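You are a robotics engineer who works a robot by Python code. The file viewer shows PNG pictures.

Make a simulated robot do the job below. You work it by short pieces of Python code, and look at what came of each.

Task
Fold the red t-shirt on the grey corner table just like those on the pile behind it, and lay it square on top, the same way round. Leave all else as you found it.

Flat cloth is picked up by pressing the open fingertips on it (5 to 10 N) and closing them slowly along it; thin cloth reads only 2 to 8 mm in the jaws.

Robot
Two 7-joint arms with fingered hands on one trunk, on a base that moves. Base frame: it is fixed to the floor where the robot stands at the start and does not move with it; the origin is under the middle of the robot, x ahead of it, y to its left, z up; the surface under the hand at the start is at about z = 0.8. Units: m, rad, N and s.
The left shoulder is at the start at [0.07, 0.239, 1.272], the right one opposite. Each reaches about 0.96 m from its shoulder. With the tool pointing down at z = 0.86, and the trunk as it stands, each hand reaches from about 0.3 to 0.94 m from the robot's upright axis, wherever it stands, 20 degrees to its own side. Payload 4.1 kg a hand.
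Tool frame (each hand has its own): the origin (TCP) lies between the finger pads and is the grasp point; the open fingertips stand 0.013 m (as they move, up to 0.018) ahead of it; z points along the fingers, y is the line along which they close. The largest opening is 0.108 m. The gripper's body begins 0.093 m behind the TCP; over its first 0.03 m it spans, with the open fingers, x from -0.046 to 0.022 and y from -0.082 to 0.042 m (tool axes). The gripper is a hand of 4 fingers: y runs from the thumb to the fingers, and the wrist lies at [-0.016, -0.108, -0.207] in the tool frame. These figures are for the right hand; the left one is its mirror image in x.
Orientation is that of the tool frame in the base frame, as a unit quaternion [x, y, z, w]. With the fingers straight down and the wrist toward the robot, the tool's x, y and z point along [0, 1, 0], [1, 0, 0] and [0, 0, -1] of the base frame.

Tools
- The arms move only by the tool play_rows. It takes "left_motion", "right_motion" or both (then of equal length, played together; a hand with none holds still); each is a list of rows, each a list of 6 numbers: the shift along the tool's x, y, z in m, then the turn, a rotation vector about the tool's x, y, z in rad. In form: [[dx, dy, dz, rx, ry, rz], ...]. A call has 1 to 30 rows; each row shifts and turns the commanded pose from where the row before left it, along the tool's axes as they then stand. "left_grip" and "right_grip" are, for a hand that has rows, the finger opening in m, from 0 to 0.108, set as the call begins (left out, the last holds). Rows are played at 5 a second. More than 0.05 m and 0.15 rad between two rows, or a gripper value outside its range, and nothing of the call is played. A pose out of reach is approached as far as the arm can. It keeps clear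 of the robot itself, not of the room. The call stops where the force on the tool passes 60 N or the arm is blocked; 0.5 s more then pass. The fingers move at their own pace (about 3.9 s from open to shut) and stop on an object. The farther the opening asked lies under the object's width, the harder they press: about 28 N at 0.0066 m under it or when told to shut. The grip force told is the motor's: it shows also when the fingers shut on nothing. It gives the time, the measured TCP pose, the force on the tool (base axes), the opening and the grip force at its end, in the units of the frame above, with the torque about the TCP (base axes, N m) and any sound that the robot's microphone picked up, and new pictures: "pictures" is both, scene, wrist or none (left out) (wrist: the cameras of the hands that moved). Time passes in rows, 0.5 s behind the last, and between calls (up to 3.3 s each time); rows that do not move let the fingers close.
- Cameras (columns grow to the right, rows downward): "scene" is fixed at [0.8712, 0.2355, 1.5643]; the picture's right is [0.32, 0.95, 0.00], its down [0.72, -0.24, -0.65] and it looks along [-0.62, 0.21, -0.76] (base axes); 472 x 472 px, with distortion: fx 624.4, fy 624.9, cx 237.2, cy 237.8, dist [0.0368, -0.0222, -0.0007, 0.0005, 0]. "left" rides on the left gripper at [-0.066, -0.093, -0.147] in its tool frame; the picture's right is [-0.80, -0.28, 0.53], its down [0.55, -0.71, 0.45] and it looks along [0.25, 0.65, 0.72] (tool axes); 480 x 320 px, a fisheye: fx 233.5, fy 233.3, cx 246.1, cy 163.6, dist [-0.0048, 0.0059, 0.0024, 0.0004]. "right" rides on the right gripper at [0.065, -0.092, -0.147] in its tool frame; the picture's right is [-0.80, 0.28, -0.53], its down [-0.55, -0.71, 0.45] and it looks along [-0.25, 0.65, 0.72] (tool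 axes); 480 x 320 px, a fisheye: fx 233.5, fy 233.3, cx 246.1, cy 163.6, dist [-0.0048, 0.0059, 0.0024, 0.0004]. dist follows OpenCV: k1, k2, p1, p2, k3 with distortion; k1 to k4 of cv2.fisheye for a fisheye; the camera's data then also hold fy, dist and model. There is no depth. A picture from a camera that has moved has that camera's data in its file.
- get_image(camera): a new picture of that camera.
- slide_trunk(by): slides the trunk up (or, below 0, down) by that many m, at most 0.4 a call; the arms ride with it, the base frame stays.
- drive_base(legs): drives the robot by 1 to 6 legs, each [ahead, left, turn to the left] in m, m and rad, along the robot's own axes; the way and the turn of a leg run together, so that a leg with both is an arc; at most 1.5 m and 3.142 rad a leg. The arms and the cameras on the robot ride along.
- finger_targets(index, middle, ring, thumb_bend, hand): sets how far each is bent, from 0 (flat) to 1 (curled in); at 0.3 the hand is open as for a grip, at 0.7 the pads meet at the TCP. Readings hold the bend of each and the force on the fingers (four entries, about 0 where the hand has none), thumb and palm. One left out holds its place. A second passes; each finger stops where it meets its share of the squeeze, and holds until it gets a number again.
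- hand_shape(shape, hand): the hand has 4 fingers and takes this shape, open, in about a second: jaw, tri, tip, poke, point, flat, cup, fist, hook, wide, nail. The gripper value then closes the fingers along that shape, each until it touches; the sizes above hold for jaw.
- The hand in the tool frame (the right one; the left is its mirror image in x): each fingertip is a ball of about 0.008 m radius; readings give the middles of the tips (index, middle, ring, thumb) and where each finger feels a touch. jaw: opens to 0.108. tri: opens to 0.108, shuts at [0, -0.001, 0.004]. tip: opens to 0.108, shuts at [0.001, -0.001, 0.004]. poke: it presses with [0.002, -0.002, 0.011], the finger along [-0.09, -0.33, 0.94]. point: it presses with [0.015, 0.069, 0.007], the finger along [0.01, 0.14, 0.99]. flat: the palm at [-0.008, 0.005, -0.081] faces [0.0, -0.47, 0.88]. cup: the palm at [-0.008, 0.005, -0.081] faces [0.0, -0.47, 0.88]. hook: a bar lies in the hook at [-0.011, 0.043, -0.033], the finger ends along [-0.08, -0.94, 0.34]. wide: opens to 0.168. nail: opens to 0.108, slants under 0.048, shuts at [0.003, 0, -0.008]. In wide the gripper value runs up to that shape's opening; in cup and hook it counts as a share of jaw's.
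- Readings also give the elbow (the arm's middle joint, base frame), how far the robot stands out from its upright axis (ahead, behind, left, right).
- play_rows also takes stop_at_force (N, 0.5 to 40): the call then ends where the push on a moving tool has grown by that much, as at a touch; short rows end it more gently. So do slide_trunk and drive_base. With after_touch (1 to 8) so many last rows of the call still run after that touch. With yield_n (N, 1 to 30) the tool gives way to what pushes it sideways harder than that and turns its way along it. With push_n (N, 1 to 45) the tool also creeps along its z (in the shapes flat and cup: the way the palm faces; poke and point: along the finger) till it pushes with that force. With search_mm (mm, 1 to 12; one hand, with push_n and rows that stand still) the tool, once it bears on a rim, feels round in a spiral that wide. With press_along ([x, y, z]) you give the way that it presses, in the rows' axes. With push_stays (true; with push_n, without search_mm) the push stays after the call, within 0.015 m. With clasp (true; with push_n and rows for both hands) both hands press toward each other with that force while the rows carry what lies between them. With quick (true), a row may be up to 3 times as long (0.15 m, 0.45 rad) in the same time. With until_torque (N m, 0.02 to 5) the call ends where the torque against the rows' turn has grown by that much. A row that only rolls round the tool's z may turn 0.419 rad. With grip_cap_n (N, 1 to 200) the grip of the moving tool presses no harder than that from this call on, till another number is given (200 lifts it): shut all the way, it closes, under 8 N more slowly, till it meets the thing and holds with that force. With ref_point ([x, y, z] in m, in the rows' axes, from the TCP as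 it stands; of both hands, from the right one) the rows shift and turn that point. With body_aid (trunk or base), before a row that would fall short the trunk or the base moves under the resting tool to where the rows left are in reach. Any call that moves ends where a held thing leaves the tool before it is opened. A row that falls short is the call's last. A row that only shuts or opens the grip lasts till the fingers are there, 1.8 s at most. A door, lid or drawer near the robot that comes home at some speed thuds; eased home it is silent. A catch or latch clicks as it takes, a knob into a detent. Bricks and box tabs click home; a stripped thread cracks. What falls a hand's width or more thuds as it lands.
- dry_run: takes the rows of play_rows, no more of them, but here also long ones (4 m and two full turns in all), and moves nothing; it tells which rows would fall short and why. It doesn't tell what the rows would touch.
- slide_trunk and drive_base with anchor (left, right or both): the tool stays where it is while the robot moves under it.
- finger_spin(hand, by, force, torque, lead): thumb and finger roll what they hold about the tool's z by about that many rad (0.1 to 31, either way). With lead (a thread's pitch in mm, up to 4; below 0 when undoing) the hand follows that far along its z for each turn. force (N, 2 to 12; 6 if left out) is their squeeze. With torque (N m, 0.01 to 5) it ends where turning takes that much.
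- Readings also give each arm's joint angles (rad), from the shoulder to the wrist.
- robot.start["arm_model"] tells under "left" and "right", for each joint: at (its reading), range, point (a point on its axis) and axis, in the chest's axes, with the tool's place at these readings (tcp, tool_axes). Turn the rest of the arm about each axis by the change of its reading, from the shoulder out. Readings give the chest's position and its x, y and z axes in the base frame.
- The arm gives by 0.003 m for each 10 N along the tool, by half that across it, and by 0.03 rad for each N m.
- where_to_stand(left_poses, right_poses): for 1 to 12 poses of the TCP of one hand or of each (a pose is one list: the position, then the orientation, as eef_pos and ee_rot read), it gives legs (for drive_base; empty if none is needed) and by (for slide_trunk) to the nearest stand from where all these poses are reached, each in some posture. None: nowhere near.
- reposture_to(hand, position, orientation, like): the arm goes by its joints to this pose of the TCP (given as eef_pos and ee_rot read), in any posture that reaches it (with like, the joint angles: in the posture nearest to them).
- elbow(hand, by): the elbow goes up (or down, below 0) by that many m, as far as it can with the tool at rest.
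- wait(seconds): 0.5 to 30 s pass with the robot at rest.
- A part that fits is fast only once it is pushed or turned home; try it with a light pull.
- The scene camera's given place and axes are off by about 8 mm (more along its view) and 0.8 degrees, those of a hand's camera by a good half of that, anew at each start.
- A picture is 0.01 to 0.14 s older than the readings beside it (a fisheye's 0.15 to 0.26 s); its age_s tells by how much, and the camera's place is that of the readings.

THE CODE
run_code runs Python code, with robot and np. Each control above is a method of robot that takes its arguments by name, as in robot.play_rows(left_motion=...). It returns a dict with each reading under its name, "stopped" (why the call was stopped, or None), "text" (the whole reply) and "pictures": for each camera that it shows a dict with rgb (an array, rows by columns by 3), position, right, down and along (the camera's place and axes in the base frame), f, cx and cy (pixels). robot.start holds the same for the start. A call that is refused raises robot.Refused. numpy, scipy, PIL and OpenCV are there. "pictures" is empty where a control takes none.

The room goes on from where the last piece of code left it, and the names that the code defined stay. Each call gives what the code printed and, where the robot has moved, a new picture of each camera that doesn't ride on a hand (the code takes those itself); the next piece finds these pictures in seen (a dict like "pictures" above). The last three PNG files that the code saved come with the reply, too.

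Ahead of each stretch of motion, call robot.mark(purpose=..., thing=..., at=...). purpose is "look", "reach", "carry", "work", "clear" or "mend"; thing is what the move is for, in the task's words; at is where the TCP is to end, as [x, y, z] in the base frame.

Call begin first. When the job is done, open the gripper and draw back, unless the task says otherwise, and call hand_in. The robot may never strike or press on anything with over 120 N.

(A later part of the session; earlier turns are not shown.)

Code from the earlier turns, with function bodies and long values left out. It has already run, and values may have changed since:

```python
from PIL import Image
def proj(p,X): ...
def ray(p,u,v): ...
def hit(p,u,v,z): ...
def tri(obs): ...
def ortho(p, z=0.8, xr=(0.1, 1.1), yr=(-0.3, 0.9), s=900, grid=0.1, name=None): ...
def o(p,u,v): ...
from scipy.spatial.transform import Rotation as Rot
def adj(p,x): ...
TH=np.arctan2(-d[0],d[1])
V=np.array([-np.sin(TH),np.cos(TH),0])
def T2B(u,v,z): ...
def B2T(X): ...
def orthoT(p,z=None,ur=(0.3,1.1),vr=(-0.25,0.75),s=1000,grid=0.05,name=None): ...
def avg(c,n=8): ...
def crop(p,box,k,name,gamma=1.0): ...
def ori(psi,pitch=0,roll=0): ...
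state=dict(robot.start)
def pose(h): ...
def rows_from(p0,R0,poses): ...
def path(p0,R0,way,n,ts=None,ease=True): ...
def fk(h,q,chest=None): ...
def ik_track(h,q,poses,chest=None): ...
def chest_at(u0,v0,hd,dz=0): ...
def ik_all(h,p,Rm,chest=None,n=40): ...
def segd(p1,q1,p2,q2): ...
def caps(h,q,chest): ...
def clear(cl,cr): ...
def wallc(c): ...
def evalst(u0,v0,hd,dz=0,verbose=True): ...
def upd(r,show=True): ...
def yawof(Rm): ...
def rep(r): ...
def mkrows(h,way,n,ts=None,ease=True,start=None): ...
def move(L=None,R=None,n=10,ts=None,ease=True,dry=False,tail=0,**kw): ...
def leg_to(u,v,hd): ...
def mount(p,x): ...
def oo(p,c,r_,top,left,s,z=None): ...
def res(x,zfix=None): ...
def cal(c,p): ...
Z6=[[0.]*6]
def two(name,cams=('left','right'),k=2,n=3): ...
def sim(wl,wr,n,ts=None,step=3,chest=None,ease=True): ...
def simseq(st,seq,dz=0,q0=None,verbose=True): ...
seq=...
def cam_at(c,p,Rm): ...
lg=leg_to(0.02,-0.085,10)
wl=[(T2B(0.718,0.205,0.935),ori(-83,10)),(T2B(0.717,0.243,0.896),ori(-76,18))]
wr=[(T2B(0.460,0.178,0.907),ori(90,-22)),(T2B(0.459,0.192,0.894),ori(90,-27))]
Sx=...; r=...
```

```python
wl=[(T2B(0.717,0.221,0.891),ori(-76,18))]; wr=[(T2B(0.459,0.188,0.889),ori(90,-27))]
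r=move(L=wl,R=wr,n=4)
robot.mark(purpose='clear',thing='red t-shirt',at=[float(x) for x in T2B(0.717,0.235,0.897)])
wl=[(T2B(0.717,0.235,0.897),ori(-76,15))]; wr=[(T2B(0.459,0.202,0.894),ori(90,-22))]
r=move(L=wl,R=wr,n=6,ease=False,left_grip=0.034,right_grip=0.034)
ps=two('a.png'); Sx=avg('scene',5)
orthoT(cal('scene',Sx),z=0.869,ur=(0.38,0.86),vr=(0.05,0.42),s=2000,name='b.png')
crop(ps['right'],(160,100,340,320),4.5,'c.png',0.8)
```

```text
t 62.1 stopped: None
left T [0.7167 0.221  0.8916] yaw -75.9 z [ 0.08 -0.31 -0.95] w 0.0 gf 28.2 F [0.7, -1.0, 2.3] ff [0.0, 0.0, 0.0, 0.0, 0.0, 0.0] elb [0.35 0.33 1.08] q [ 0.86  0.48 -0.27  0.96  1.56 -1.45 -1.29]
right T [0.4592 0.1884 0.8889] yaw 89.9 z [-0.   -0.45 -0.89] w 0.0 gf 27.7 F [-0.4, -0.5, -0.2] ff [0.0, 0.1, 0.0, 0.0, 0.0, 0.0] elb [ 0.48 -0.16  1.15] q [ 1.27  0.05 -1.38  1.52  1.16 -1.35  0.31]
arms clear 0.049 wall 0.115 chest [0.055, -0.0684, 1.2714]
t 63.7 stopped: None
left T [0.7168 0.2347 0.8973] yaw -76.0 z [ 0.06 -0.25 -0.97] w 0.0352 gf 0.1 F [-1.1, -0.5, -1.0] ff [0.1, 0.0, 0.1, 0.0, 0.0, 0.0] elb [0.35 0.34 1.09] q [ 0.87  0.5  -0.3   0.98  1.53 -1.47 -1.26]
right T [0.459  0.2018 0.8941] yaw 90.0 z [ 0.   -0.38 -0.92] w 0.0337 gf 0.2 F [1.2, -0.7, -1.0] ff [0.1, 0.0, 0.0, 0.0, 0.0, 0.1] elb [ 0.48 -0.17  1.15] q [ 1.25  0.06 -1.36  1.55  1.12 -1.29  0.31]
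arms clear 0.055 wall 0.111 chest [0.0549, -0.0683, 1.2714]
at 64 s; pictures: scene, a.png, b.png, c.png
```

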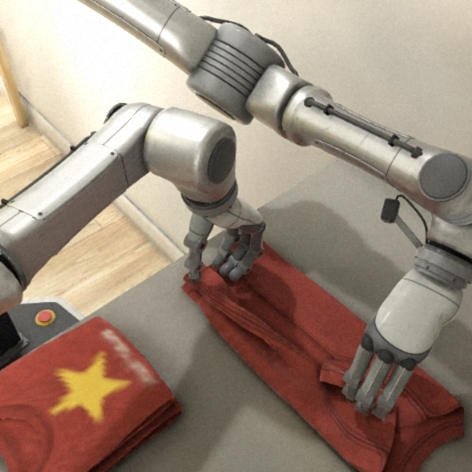

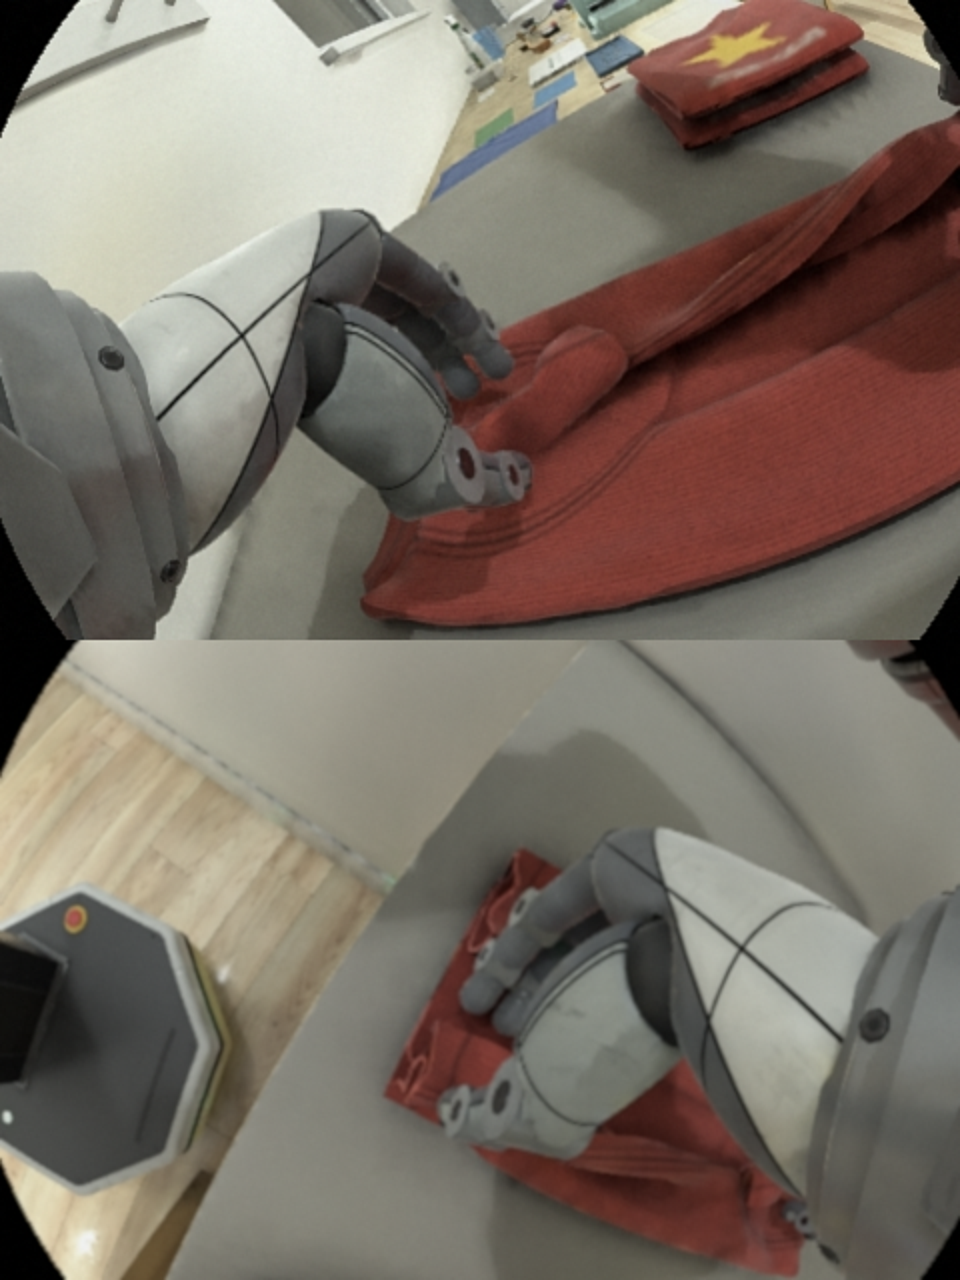

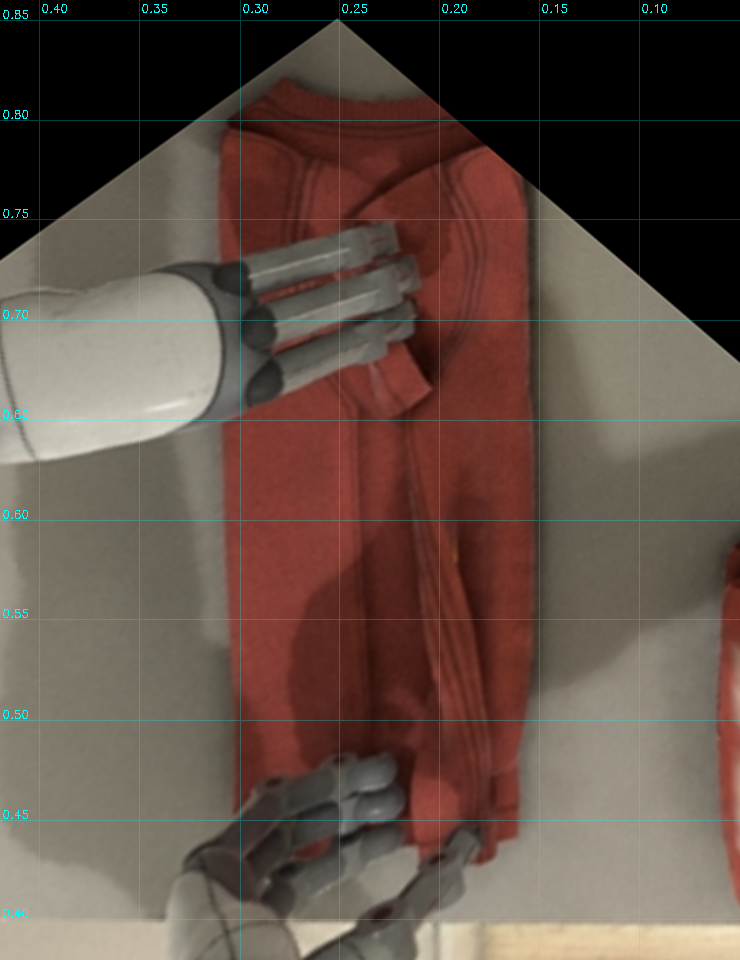

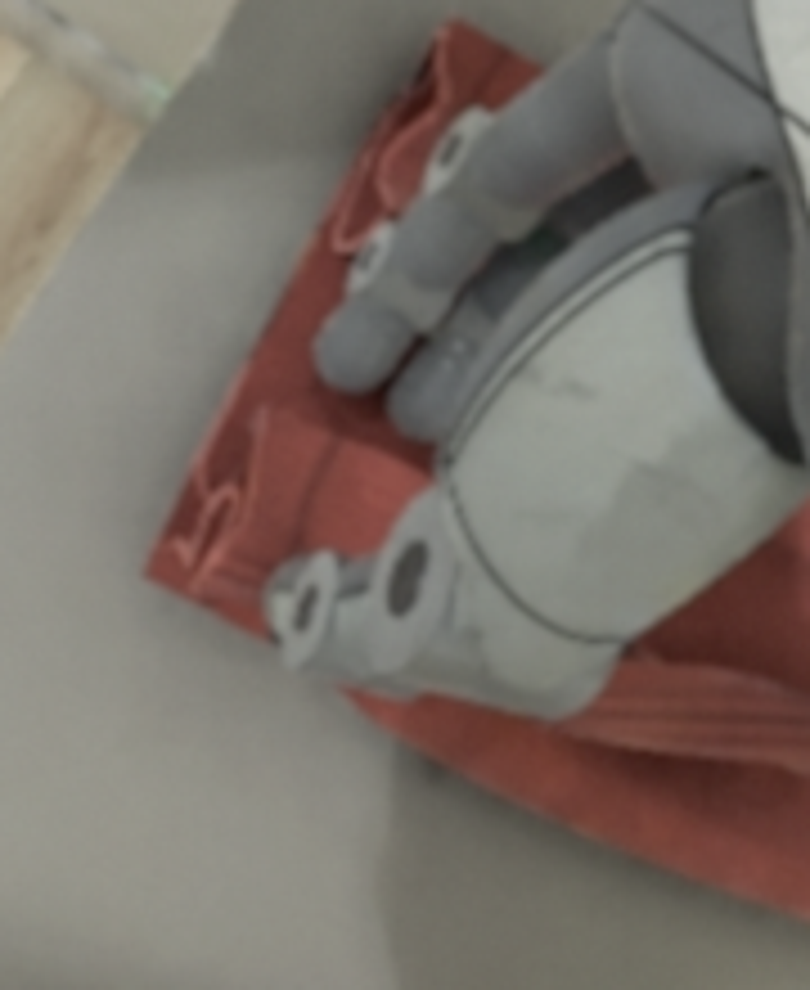

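```python
def via(tip,u,v,z,Rm): return (T2B(u,v,z)-Rm@np.array(tip),Rm)
tR=state['right_fingertips'][3]; tL=state['left_fingertips'][1]; print(tR,tL)
wr=[via(tR,0.470,0.165,0.899,ori(90,-5)),via(tR,0.474,0.162,0.883,ori(90,10)),via(tR,0.474,0.195,0.881,ori(90,15)),via(tR,0.474,0.232,0.881,ori(90,18)),via(tR,0.474,0.242,0.92,ori(85,15))]
wl=[via(tL,0.708,0.192,0.90,ori(-78,3)),via(tL,0.703,0.188,0.885,ori(-78,-8)),via(tL,0.700,0.235,0.883,ori(-78,-12)),via(tL,0.697,0.285,0.883,ori(-78,-15)),via(tL,0.695,0.295,0.925,ori(-75,-12))]
ts=[0.16,0.32,0.56,0.82,1]
r=move(L=wl,R=wr,n=19,ts=ts,ease=False,dry=True); sim(wl,wr,19,ts=ts,ease=False)
if 'every row' in r['text']:
    robot.mark(purpose='work',thing='red t-shirt',at=[float(x) for x in wl[-2][0]])
    r=move(L=wl,R=wr,n=19,ts=ts,ease=False)
    ps=two('a.png'); Sx=avg('scene',5)
    orthoT(cal('scene',Sx),z=0.869,ur=(0.38,0.86),vr=(0.05,0.42),s=2000,name='b.png')
```

```text
[-0.0014, -0.0249, 0.0032] [0.0106, 0.0252, 0.004]
every row is in reach
left fingertips at the last pose, as now bent (base frame): [[0.518, 0.522, 0.925], [0.534, 0.533, 0.925], [0.548, 0.542, 0.929], [0.499, 0.567, 0.936]]
right fingertips at the last pose, as now bent (base frame): [[0.327, 0.444, 0.932], [0.344, 0.449, 0.931], [0.36, 0.454, 0.936], [0.35, 0.401, 0.92]]
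L [0.345 0.341 1.082] [ 0.9  0.5 -0.3  1.1  1.5 -1.5 -1.2] 0.0 R [ 0.48 -0.19  1.14] [ 1.2  0.1 -1.4  1.6  1.1 -1.2  0.3] 0.0 arms 0.065 wall 0.128
L [0.342 0.341 1.079] [ 0.8  0.5 -0.4  1.2  1.3 -1.5 -1. ] 0.0 R [ 0.48 -0.26  1.09] [ 1.1  0.3 -1.3  1.8  0.9 -1.   0.3] 0.0 arms 0.085 wall 0.149
L [0.348 0.336 1.082] [ 0.9  0.5 -0.5  1.3  1.2 -1.5 -0.9] 0.0 R [ 0.46 -0.3   1.06] [ 0.9  0.3 -1.3  1.8  0.8 -0.8  0.3] 0.0 arms 0.093 wall 0.154
L [0.346 0.347 1.09 ] [ 0.9  0.5 -0.5  1.2  1.2 -1.5 -1. ] 0.0 R [ 0.45 -0.28  1.05] [ 0.9  0.3 -1.3  1.8  0.7 -0.8  0.2] 0.0 arms 0.096 wall 0.143
L [0.345 0.357 1.099] [ 0.9  0.6 -0.5  1.2  1.2 -1.6 -1. ] 0.0 R [ 0.45 -0.26  1.05] [ 0.9  0.2 -1.3  1.7  0.7 -0.7  0.2] 0.0 arms 0.099 wall 0.133
L [0.343 0.365 1.104] [ 0.9  0.6 -0.5  1.2  1.3 -1.6 -1.1] 0.0 R [ 0.44 -0.25  1.04] [ 0.9  0.2 -1.3  1.6  0.7 -0.7  0.2] 0.0 arms 0.098 wall 0.125
L [0.337 0.381 1.115] [ 0.9  0.6 -0.5  1.2  1.3 -1.6 -1. ] 0.0 R [ 0.45 -0.23  1.05] [ 1.   0.1 -1.2  1.7  0.7 -0.8  0.4] 0.0 arms 0.089 wall 0.109
t 68.1 stopped: None
left T [0.679  0.3155 0.9344] yaw -75.3 z [-0.05  0.21 -0.98] w 0.0352 gf 0.1 F [-0.8, 0.2, -0.8] ff [0.1, 0.0, 0.0, 0.1, 0.1, 0.1] elb [0.33 0.38 1.11] q [ 0.88  0.65 -0.47  1.26  1.29 -1.62 -0.98]
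right T [0.4751 0.265  0.9295] yaw 85.3 z [ 0.02  0.26 -0.96] w 0.0339 gf 0.0 F [-0.4, -0.4, -0.7] ff [0.0, 0.0, 0.0, 0.0, 0.0, 0.0] elb [ 0.44 -0.23  1.05] q [ 0.94  0.14 -1.21  1.7   0.66 -0.85  0.35]
arms clear 0.089 wall 0.108 chest [0.055, -0.0686, 1.2714]
at 68 s; pictures: scene, a.png, b.png
```

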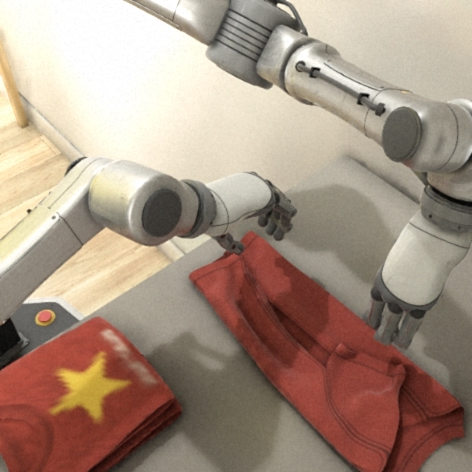

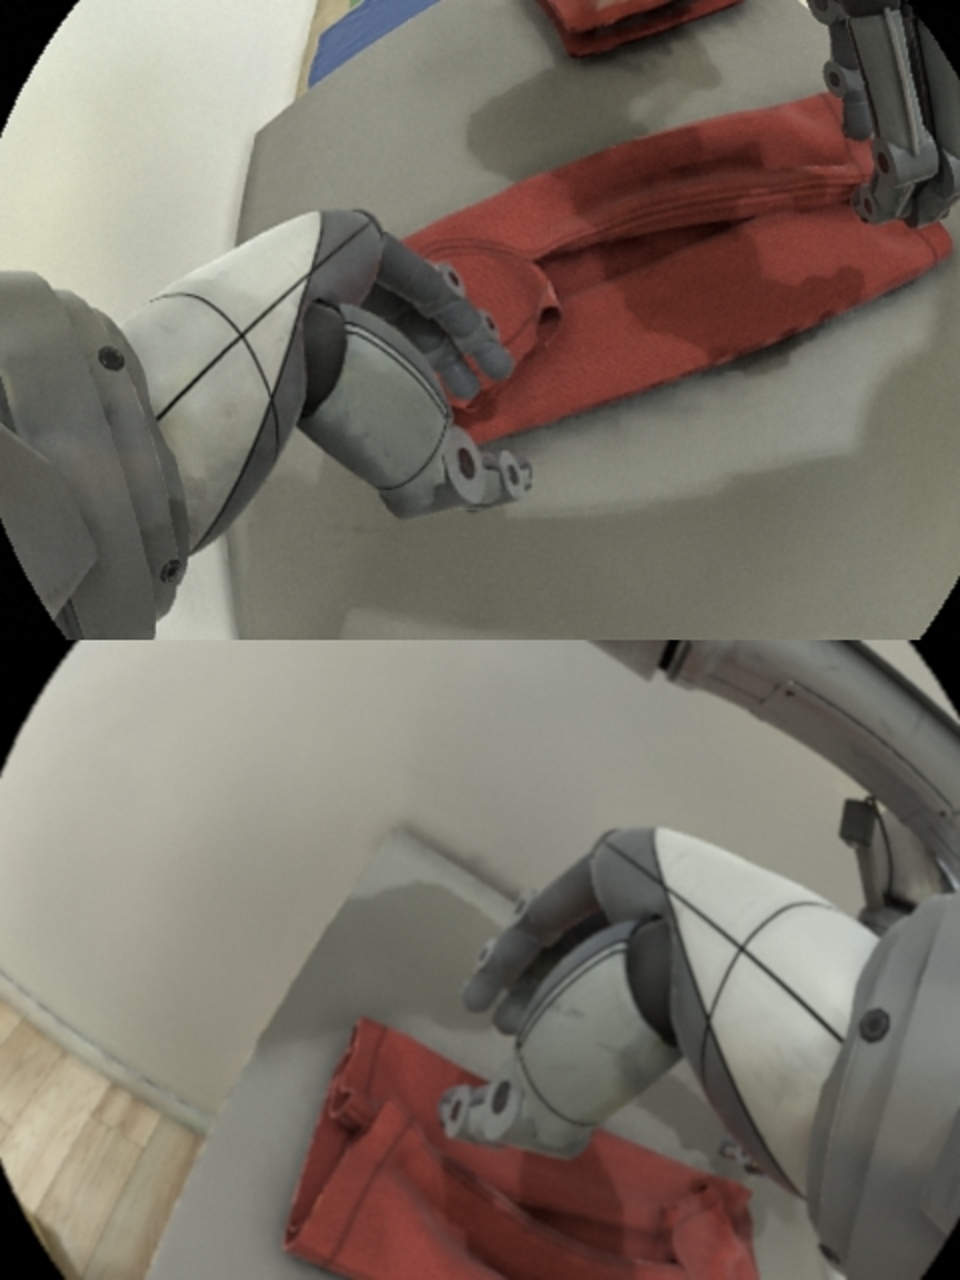

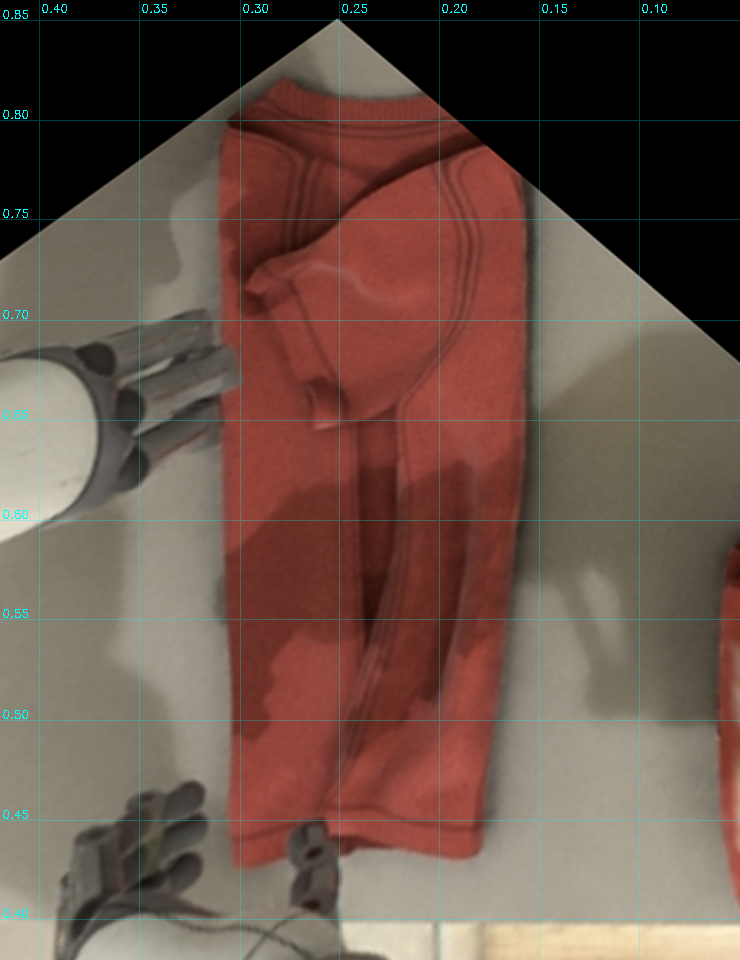

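```python
tR=state['right_fingertips'][1]; tL=state['left_fingertips'][1]
wr=[via(tR,0.478,0.235,0.905,ori(87,-8)),via(tR,0.478,0.224,0.8765,ori(88,-14)),via(tR,0.478,0.178,0.876,ori(88,-14))]
wl=[via(tL,0.715,0.24,0.912,ori(-78,-12)),via(tL,0.720,0.226,0.8805,ori(-80,-12)),via(tL,0.720,0.203,0.880,ori(-80,-12))]
ts=[0.36,0.62,1]
r=move(L=wl,R=wr,n=16,ts=ts,dry=True); sim(wl,wr,16,ts=ts)
if 'every row' in r['text']:
    robot.mark(purpose='mend',thing='red t-shirt',at=[float(x) for x in wr[-1][0]])
    r=move(L=wl,R=wr,n=16,ts=ts)
    ps=two('a.png'); Sx=avg('scene',5)
    orthoT(cal('scene',Sx),z=0.869,ur=(0.38,0.86),vr=(0.05,0.42),s=2000,name='b.png')
```

```text
every row is in reach
left fingertips at the last pose, as now bent (base frame): [[0.575, 0.447, 0.88], [0.592, 0.457, 0.88], [0.607, 0.465, 0.884], [0.559, 0.494, 0.891]]
right fingertips at the last pose, as now bent (base frame): [[0.359, 0.339, 0.876], [0.376, 0.344, 0.876], [0.391, 0.351, 0.88], [0.385, 0.297, 0.889]]
L [0.342 0.375 1.115] [ 0.9  0.6 -0.5  1.2  1.3 -1.6 -1. ] 0.0 R [ 0.45 -0.23  1.06] [ 1.   0.1 -1.2  1.7  0.7 -0.9  0.3] 0.0 arms 0.088 wall 0.115
L [0.354 0.358 1.113] [ 0.9  0.6 -0.5  1.2  1.3 -1.6 -1. ] 0.0 R [ 0.47 -0.23  1.09] [ 1.   0.2 -1.2  1.7  0.8 -1.   0.4] 0.0 arms 0.079 wall 0.132
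L [0.363 0.341 1.11 ] [ 0.9  0.5 -0.5  1.2  1.3 -1.6 -1. ] 0.0 R [ 0.48 -0.21  1.11] [ 1.1  0.1 -1.3  1.7  0.9 -1.2  0.3] 0.0 arms 0.06 wall 0.149
L [0.368 0.327 1.105] [ 0.9  0.5 -0.6  1.1  1.2 -1.5 -1.1] 0.0 R [ 0.47 -0.2   1.11] [ 1.1  0.1 -1.3  1.6  1.  -1.2  0.3] 0.0 arms 0.048 wall 0.163
L [0.369 0.323 1.103] [ 0.9  0.5 -0.6  1.1  1.2 -1.5 -1.1] 0.0 R [ 0.48 -0.22  1.11] [ 1.1  0.2 -1.3  1.7  1.  -1.2  0.3] 0.0 arms 0.061 wall 0.167
L [0.369 0.32  1.1  ] [ 0.9  0.5 -0.6  1.1  1.2 -1.5 -1. ] 0.0 R [ 0.48 -0.24  1.1 ] [ 1.1  0.2 -1.3  1.8  1.  -1.2  0.3] 0.0 arms 0.074 wall 0.17
t 71.8 stopped: None
left T [0.7053 0.2247 0.8894] yaw -79.8 z [-0.04  0.2  -0.98] w 0.0352 gf 0.1 F [-0.5, 0.2, -0.5] ff [0.0, 0.0, 0.1, 0.0, 0.0, 0.0] elb [0.36 0.32 1.1 ] q [ 0.92  0.48 -0.56  1.16  1.23 -1.53 -1.01]
right T [0.4656 0.1569 0.8867] yaw 87.7 z [-0.01 -0.24 -0.97] w 0.0339 gf 0.0 F [-0.3, 0.2, -1.6] ff [0.1, 0.0, 0.0, 0.0, 0.1, 0.0] elb [ 0.48 -0.24  1.11] q [ 1.09  0.23 -1.32  1.78  0.95 -1.24  0.36]
arms clear 0.076 wall 0.167 chest [0.0554, -0.0692, 1.2714]
at 72 s; pictures: scene, a.png, b.png
```

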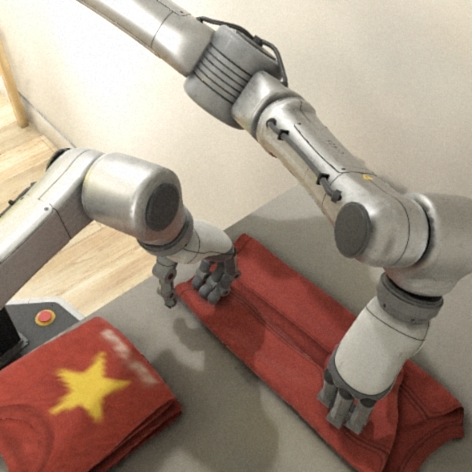

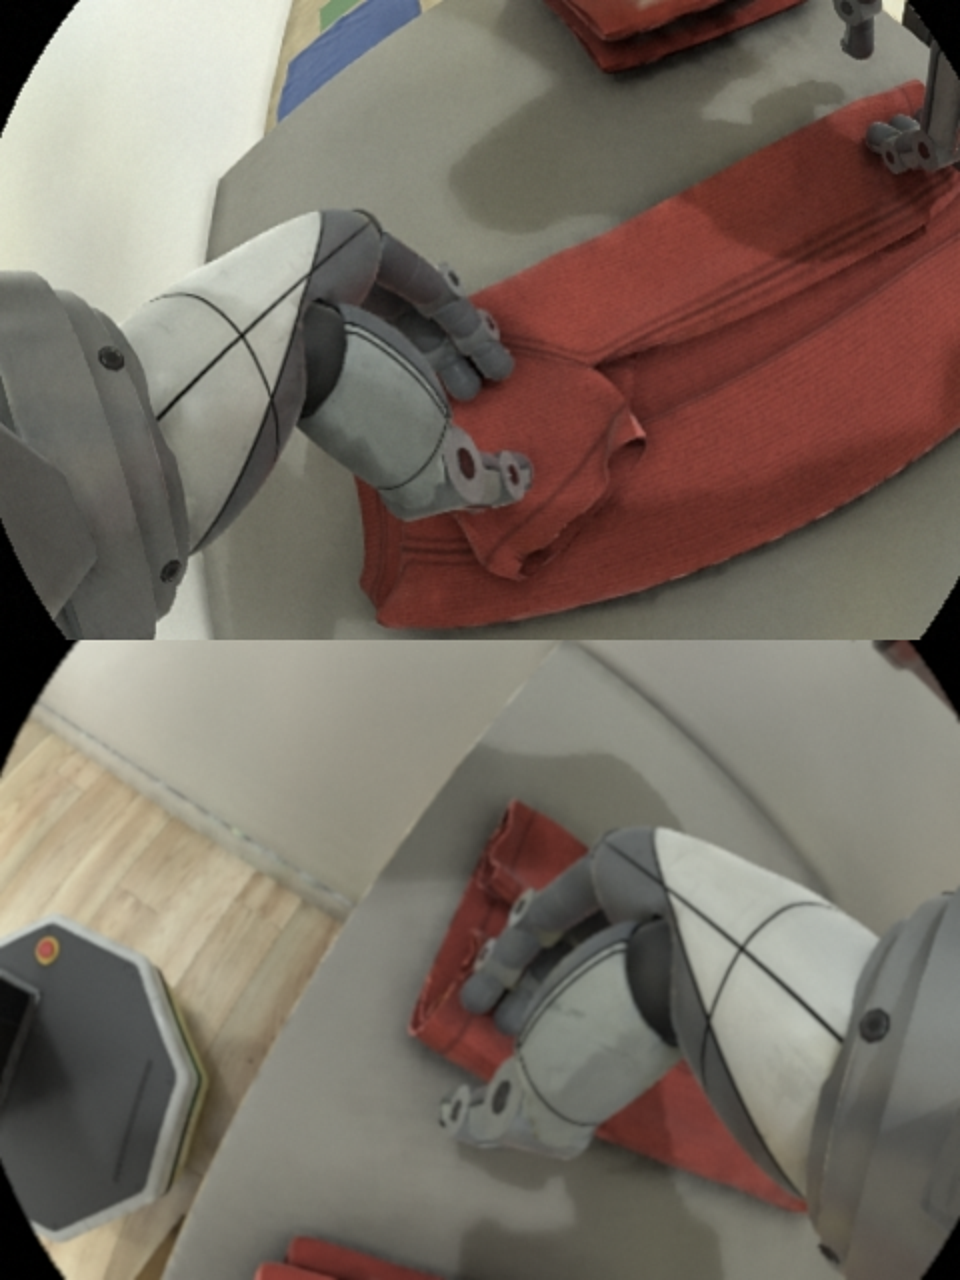

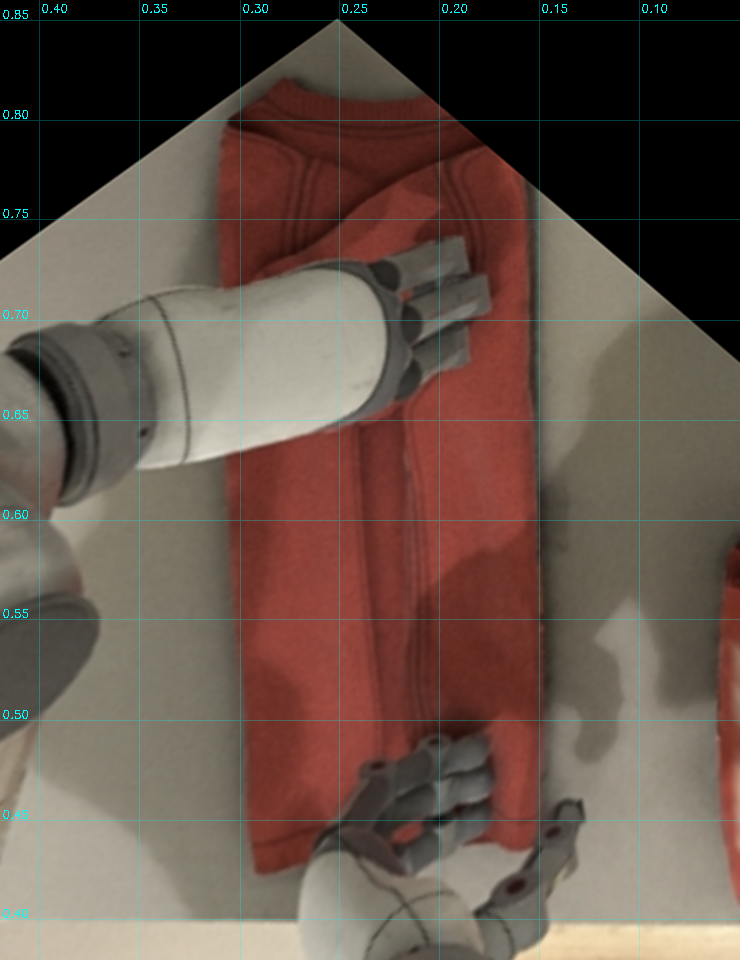

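```python
oL=ori(-13,0,-7); oR=ori(17,0,7)
preL=(T2B(0.452,0.277,0.955),oL); preR=(T2B(0.460,0.168,0.955),oR)
sols=[s_ for s_ in ik_all('left',*preL,None,n=60) if s_[0][5]<0]
for q,e,pt in sorted(sols,key=lambda x:x[2][3][2]): print(np.round(q,2),np.round(B2T(pt[3]),2))
```

```text
[ 0.22  0.11  0.25  2.37  0.54 -2.01 -0.16] [0.16 0.22 0.91]
[ 0.16  0.26  0.15  2.38  0.64 -1.9  -0.01] [0.13 0.27 0.91]
[ 0.09  0.57 -0.02  2.39  0.78 -1.64  0.24] [0.08 0.37 0.95]
[ 0.18  1.25 -0.51  2.4   0.81 -1.    0.73] [0.07 0.52 1.15]
[ 1.57 -0.34  1.99  2.14 -0.74 -1.84 -1.83] [0.43 0.02 1.22]
[ 0.86  1.57 -1.47  2.38  0.49 -0.58  1.23] [0.12 0.54 1.3 ]
[ 0.92  1.58 -1.54  2.38  0.46 -0.56  1.27] [0.12 0.54 1.3 ]
[ 1.19  1.58 -1.88  2.35  0.3  -0.48  1.44] [0.14 0.53 1.33]
[ 1.94  0.08  2.57  2.09 -1.01 -1.38 -2.25] [0.45 0.12 1.39]
[ 1.94  0.08  2.57  2.09 -1.01 -1.38 -2.25] [0.45 0.12 1.39]
[ 1.7   1.48 -2.52  2.23 -0.23 -0.33  2.06] [0.18 0.51 1.39]
at 72 s; pictures: none, as the robot has not moved
```

```python
qLp=ik_track('left',[0.11,0.48,0.03,2.39,0.74,-1.72,0.17],[preL]*2)[-1][0]; print(np.round(qLp,2))
wl1=[(T2B(0.70,0.228,0.92),ori(-79,-10)),(T2B(0.655,0.255,0.975),ori(-62,-4,-2))]
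wr1=[(T2B(0.466,0.157,0.92),ori(80,-12)),preR]
ol=ik_track('left',state['left_joint angles'],path(*pose('left'),wl1,13,[0.25,1])); orr=ik_track('right',state['right_joint angles'],path(*pose('right'),wr1,13,[0.25,1]))
sim(wl1,wr1,13,[0.25,1])
qa=ol[-1][0]; qR=orr[-1][0]; cr=caps('right',qR,None)
for t in np.linspace(0,1,6):
    q=qa+t*(qLp-qa); pt,ax,tcp,Rt=fk('left',q); cl=caps('left',q,None)
    print(np.round(B2T(tcp),3),np.round(B2T(pt[3]),2),round(clear(cl,cr),3))
seq2=[(((0.452,0.277,0.877),-13,0,-7),((0.460,0.168,0.877),17,0,7)),
(((0.50,0.28,0.99),-13,0,-7),((0.505,0.17,0.99),17,0,7)),
(((0.62,0.283,1.04),-13,0,-7),((0.62,0.173,1.04),17,0,7)),
(((0.75,0.287,0.90),-13,0,-7),((0.75,0.177,0.90),17,0,7)),
(((0.82,0.287,0.90),-13,18,-7),((0.82,0.177,0.90),17,18,7))]
ql,qr=qLp,qR; pl_,pr_=preL,preR
for a,b in seq2:
    wa=(T2B(*a[0]),ori(*a[1:])); wb=(T2B(*b[0]),ori(*b[1:]))
    A=ik_track('left',ql,path(*pl_,[wa],8))[-1]; B=ik_track('right',qr,path(*pr_,[wb],8))[-1]; ql,qr=A[0],B[0]; pl_,pr_=wa,wb
    print(np.round(B2T(A[2][3]),2),np.round(ql,1),round(A[1],3),np.round(B2T(B[2][3]),2),np.round(qr,1),round(B[1],3),round(clear(caps('left',ql,None),caps('right',qr,None)),3))
```

```text
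[ 0.11  0.48  0.03  2.39  0.75 -1.72  0.17]
L [0.367 0.323 1.1  ] [ 0.9  0.5 -0.6  1.1  1.2 -1.5 -1. ] 0.0 R [ 0.48 -0.24  1.11] [ 1.1  0.2 -1.3  1.8  0.9 -1.2  0.4] 0.0 arms 0.077 wall 0.167
L [0.362 0.335 1.104] [ 0.9  0.5 -0.5  1.2  1.3 -1.6 -1. ] 0.0 R [ 0.49 -0.25  1.11] [ 1.1  0.2 -1.3  1.8  0.9 -1.3  0.5] 0.0 arms 0.085 wall 0.155
L [0.346 0.355 1.098] [ 0.9  0.6 -0.5  1.3  1.3 -1.6 -0.8] 0.0 R [ 0.47 -0.25  1.08] [ 1.   0.2 -1.3  1.9  0.6 -1.5  1. ] 0.0 arms 0.105 wall 0.135
L [0.325 0.374 1.09 ] [ 0.8  0.6 -0.4  1.5  1.3 -1.6 -0.7] 0.0 R [ 0.45 -0.23  1.05] [ 0.9  0.1 -1.2  2.   0.4 -1.7  1.3] 0.0 arms 0.104 wall 0.116
L [0.307 0.388 1.082] [ 0.8  0.6 -0.3  1.6  1.3 -1.6 -0.6] 0.0 R [ 0.43 -0.21  1.04] [ 0.9  0.1 -1.3  1.9  0.3 -1.8  1.6] 0.0 arms 0.099 wall 0.102
[0.655 0.255 0.975] [0.31 0.39 1.08] 0.099
[0.619 0.249 0.958] [0.27 0.38 1.04] 0.085
[0.582 0.248 0.948] [0.23 0.38 1.01] 0.066
[0.542 0.253 0.945] [0.19 0.37 0.98] 0.047
[0.499 0.263 0.947] [0.14 0.36 0.95] 0.031
[0.452 0.277 0.955] [0.09 0.34 0.94] 0.017
[0.05 0.32 0.92] [-0.   0.4 -0.   2.3  0.6 -1.5  0. ] 0.0 [ 0.41 -0.23  1.01] [ 0.8  0.1 -1.4  1.8  0.2 -1.6  1.6] 0.0 0.017
[0.16 0.35 0.96] [ 0.3  0.5  0.   2.3  0.8 -1.8  0.2] 0.0 [ 0.45 -0.21  1.06] [ 1.   0.1 -1.2  1.9  0.3 -1.8  1.5] 0.0 0.018
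[0.27 0.36 1.02] [ 0.6  0.5 -0.   1.9  0.8 -1.7  0.2] 0.0 [ 0.48 -0.21  1.12] [ 1.1  0.2 -1.   1.7  0.5 -1.6  1.3] 0.0 0.018
[0.32 0.31 1.03] [ 0.7  0.4 -0.2  1.3  0.7 -1.3 -0.1] 0.0 [ 0.47 -0.18  1.11] [ 1.1  0.  -1.1  1.   0.5 -1.1  1.1] 0.0 0.018
[0.33 0.29 1.04] [ 0.8  0.3 -0.1  1.1  0.8 -0.9 -0.3] 0.0 [ 0.46 -0.17  1.1 ] [ 1.1  0.  -1.2  0.8  0.2 -0.7  1.3] 0.0 0.04
at 72 s; pictures: none, as the robot has not moved
```

```python
preL=(T2B(0.452,0.279,0.955),oL); preR=(T2B(0.460,0.166,0.955),oR); wr1[-1]=preR
robot.mark(purpose='reach',thing='red t-shirt',at=[float(x) for x in T2B(0.452,0.279,0.877)])
r=move(L=wl1,R=wr1,n=15,ts=[0.22,1],left_grip=0.04,right_grip=0.04)
def quat(Rm): return [float(x) for x in Rot.from_matrix(Rm).as_quat()]
def fl(p): return [float(x) for x in p]
try:
    r=upd(robot.reposture_to(hand='left',position=fl(preL[0]),orientation=quat(oL),like=fl(qLp)))
except robot.Refused as e: print('refused',e)
ps=two('a.png'); Sx=avg('scene',5)
a=orthoT(cal('scene',Sx),z=0.867,ur=(0.38,0.86),vr=(0.08,0.38),s=1800)
b=orthoT(cal('left',ps['left']),z=0.867,ur=(0.38,0.86),vr=(0.08,0.38),s=1800)
c=orthoT(cal('right',ps['right']),z=0.867,ur=(0.38,0.86),vr=(0.08,0.38),s=1800)
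Image.fromarray(np.concatenate([a,b,c],1)).save('b.png')
print(state['left_fingertips'],state['right_fingertips'])
```

```text
t 75.4 stopped: None
left T [0.655  0.2548 0.9749] yaw -62.0 z [-0.07  0.04 -1.  ] w 0.04 gf 0.0 F [0.5, 0.1, -0.8] ff [0.1, 0.0, 0.0, 0.0, 0.1, 0.0] elb [0.3  0.39 1.09] q [ 0.77  0.66 -0.37  1.57  1.3  -1.57 -0.58]
right T [0.4604 0.1662 0.9552] yaw 17.1 z [-0.04  0.12 -0.99] w 0.0385 gf 0.0 F [1.1, -0.8, -0.3] ff [0.1, 0.1, 0.0, 0.0, 0.0, 0.1] elb [ 0.46 -0.22  1.08] q [ 1.04  0.15 -1.36  1.99  0.37 -1.75  1.74]
arms clear 0.106 wall 0.097 chest [0.0544, -0.0687, 1.2715]
t 77.3 stopped: None
left T [0.4517 0.2789 0.9556] yaw -13.1 z [-0.03 -0.12 -0.99] w 0.0403 gf 0.0 F [-0.3, -0.6, 0.5] ff [0.0, 0.0, 0.0, 0.0, 0.0, 0.0] elb [0.07 0.43 1.  ] q [ 0.08  0.77 -0.13  2.41  0.83 -1.47  0.39]
right T [0.4611 0.1658 0.9549] yaw 17.2 z [-0.04  0.12 -0.99] w 0.0385 gf 0.0 F [0.6, -0.8, -0.1] ff [0.1, 0.0, 0.0, 0.0, 0.0, 0.1] elb [ 0.46 -0.23  1.08] q [ 1.04  0.16 -1.36  1.98  0.37 -1.74  1.73]
arms clear 0.022 wall 0.061 chest [0.0534, -0.0692, 1.2712]
[[-0.0088, 0.0266, 0.0039], [0.0095, 0.0274, 0.004], [0.0273, 0.0283, -0.0002], [0.0019, -0.0286, 0.0032]] [[0.0075, 0.0278, 0.0041], [-0.0103, 0.0272, 0.0051], [-0.0267, 0.0284, -0.0003], [-0.0018, -0.028, 0.0023]]
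at 77 s; pictures: scene, a.png, b.png
```

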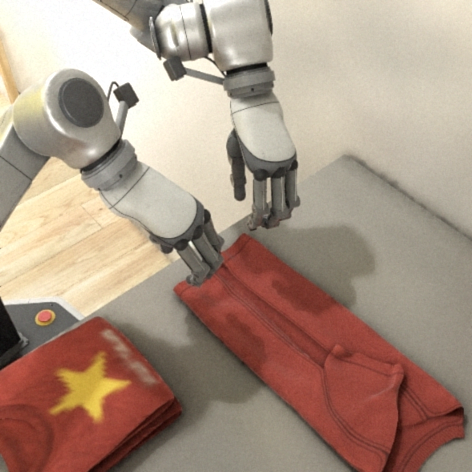

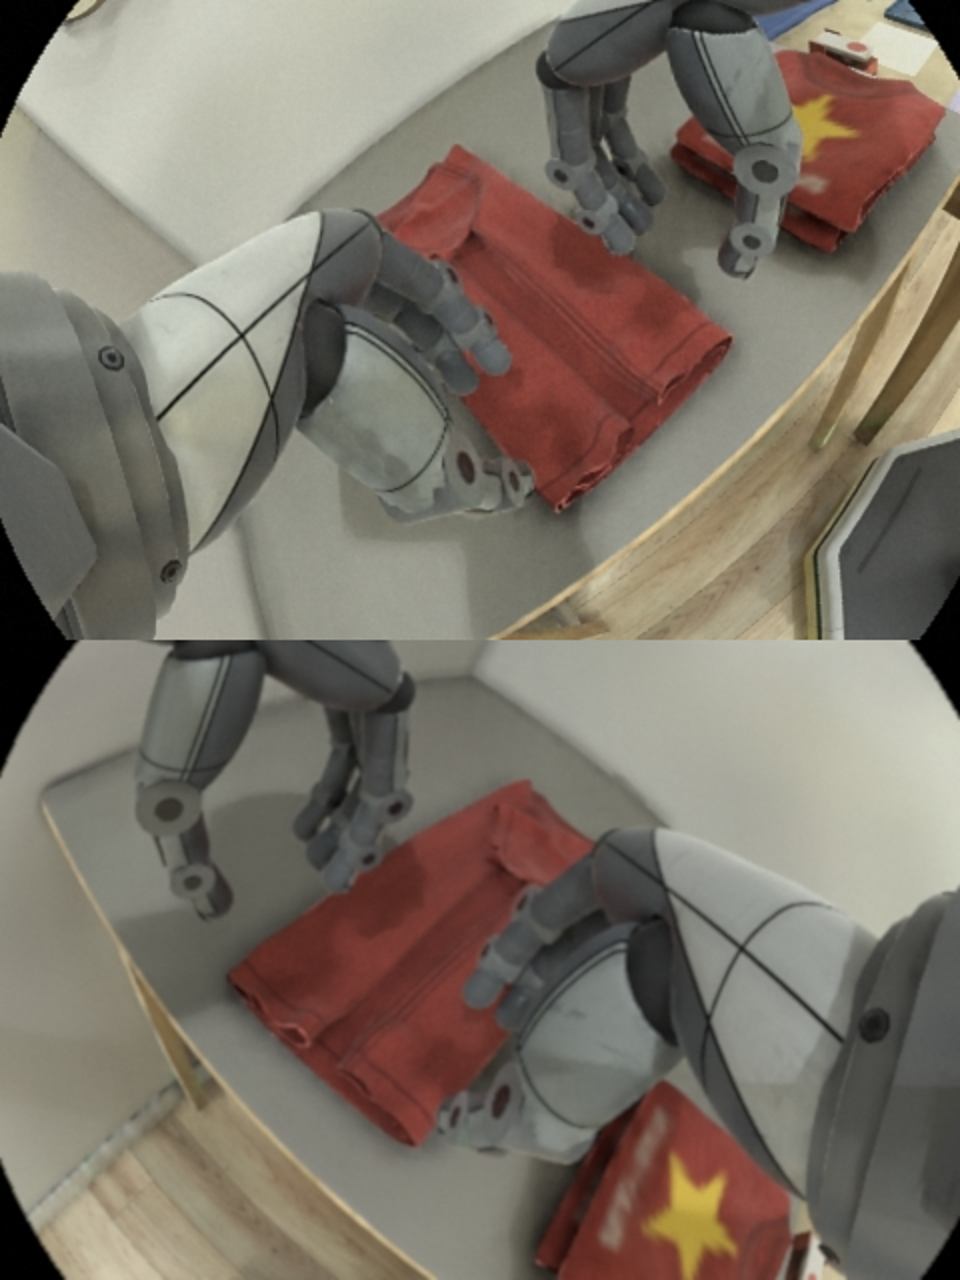

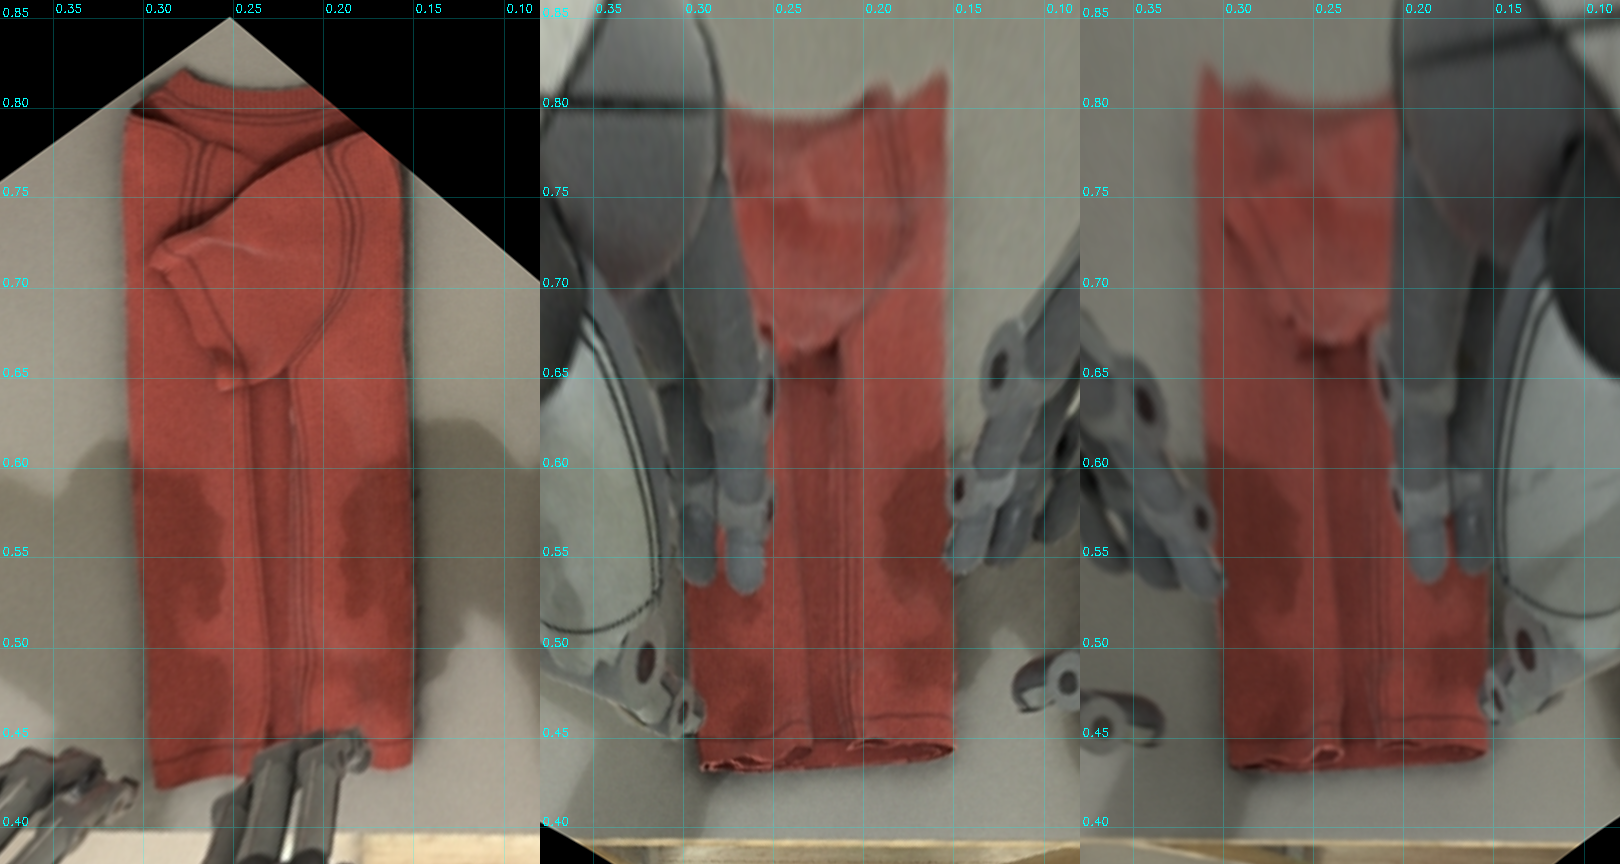

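```python
def ext():
    x,y,a=state['robot x, y, heading']; e=np.array(state['left_elbow'])[:2]-[x,y]
    xr=e@[np.cos(a),np.sin(a)]; pt_=np.array([x,y])+xr*np.array([np.cos(a),np.sin(a)])+state['stands out'][2]*np.array([-np.sin(a),np.cos(a)])
    return round(float(pt_@V[:2]),3)
print('extent',ext())
gL=T2B(0.464,0.272,0.8775); gR=T2B(0.472,0.173,0.8775)
r=move(L=[(gL,oL)],R=[(gR,oR)],n=7,dry=True)
if 'every row' in r['text']:
    r=move(L=[(gL,oL)],R=[(gR,oR)],n=7)
    r=upd(robot.play_rows(left_motion=Z6*5,right_motion=Z6*5,push_n=7))
    print('extent',ext())
    ps=two('a.png')
```

```text
extent 0.514
every row is in reach
left fingertips at the last pose, as now bent (base frame): [[0.357, 0.421, 0.874], [0.355, 0.44, 0.872], [0.352, 0.457, 0.874], [0.301, 0.423, 0.874]]
right fingertips at the last pose, as now bent (base frame): [[0.39, 0.36, 0.874], [0.4, 0.346, 0.871], [0.412, 0.333, 0.874], [0.352, 0.317, 0.874]]
t 79.6 stopped: None
left T [0.4638 0.2724 0.8776] yaw -13.2 z [-0.03 -0.12 -0.99] w 0.04 gf 0.1 F [-1.0, -1.3, 0.6] ff [0.0, 0.0, 0.0, 0.0, 0.0, 0.0] elb [0.05 0.4  0.97] q [ 0.02  0.69 -0.24  2.26  0.68 -1.32  0.28]
right T [0.4709 0.1728 0.878 ] yaw 17.2 z [-0.04  0.11 -0.99] w 0.0396 gf 0.0 F [0.0, -2.0, 0.8] ff [0.1, 0.0, 0.0, 0.1, 0.0, 0.0] elb [ 0.45 -0.23  1.06] q [ 0.97  0.14 -1.47  1.82  0.28 -1.57  1.74]
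arms clear 0.007 wall 0.090 chest [0.0529, -0.0698, 1.2723]
t 80.9 stopped: None
left T [0.4645 0.2722 0.876 ] yaw -13.2 z [-0.02 -0.11 -0.99] w 0.0407 gf 0.0 F [-3.3, -0.4, 7.3] ff [0.0, 0.1, 0.0, 0.0, 0.1, 0.0] elb [0.05 0.4  0.97] q [ 0.02  0.68 -0.24  2.25  0.68 -1.31  0.28]
right T [0.4707 0.1728 0.8757] yaw 17.2 z [-0.03  0.12 -0.99] w 0.04 gf 0.1 F [0.9, -2.3, 7.3] ff [0.0, 0.0, 0.1, 0.0, 0.0, 0.1] elb [ 0.45 -0.23  1.05] q [ 0.96  0.14 -1.47  1.81  0.27 -1.57  1.74]
arms clear 0.007 wall 0.092 chest [0.0521, -0.0711, 1.2725]
extent 0.481
at 81 s; pictures: scene, a.png
```

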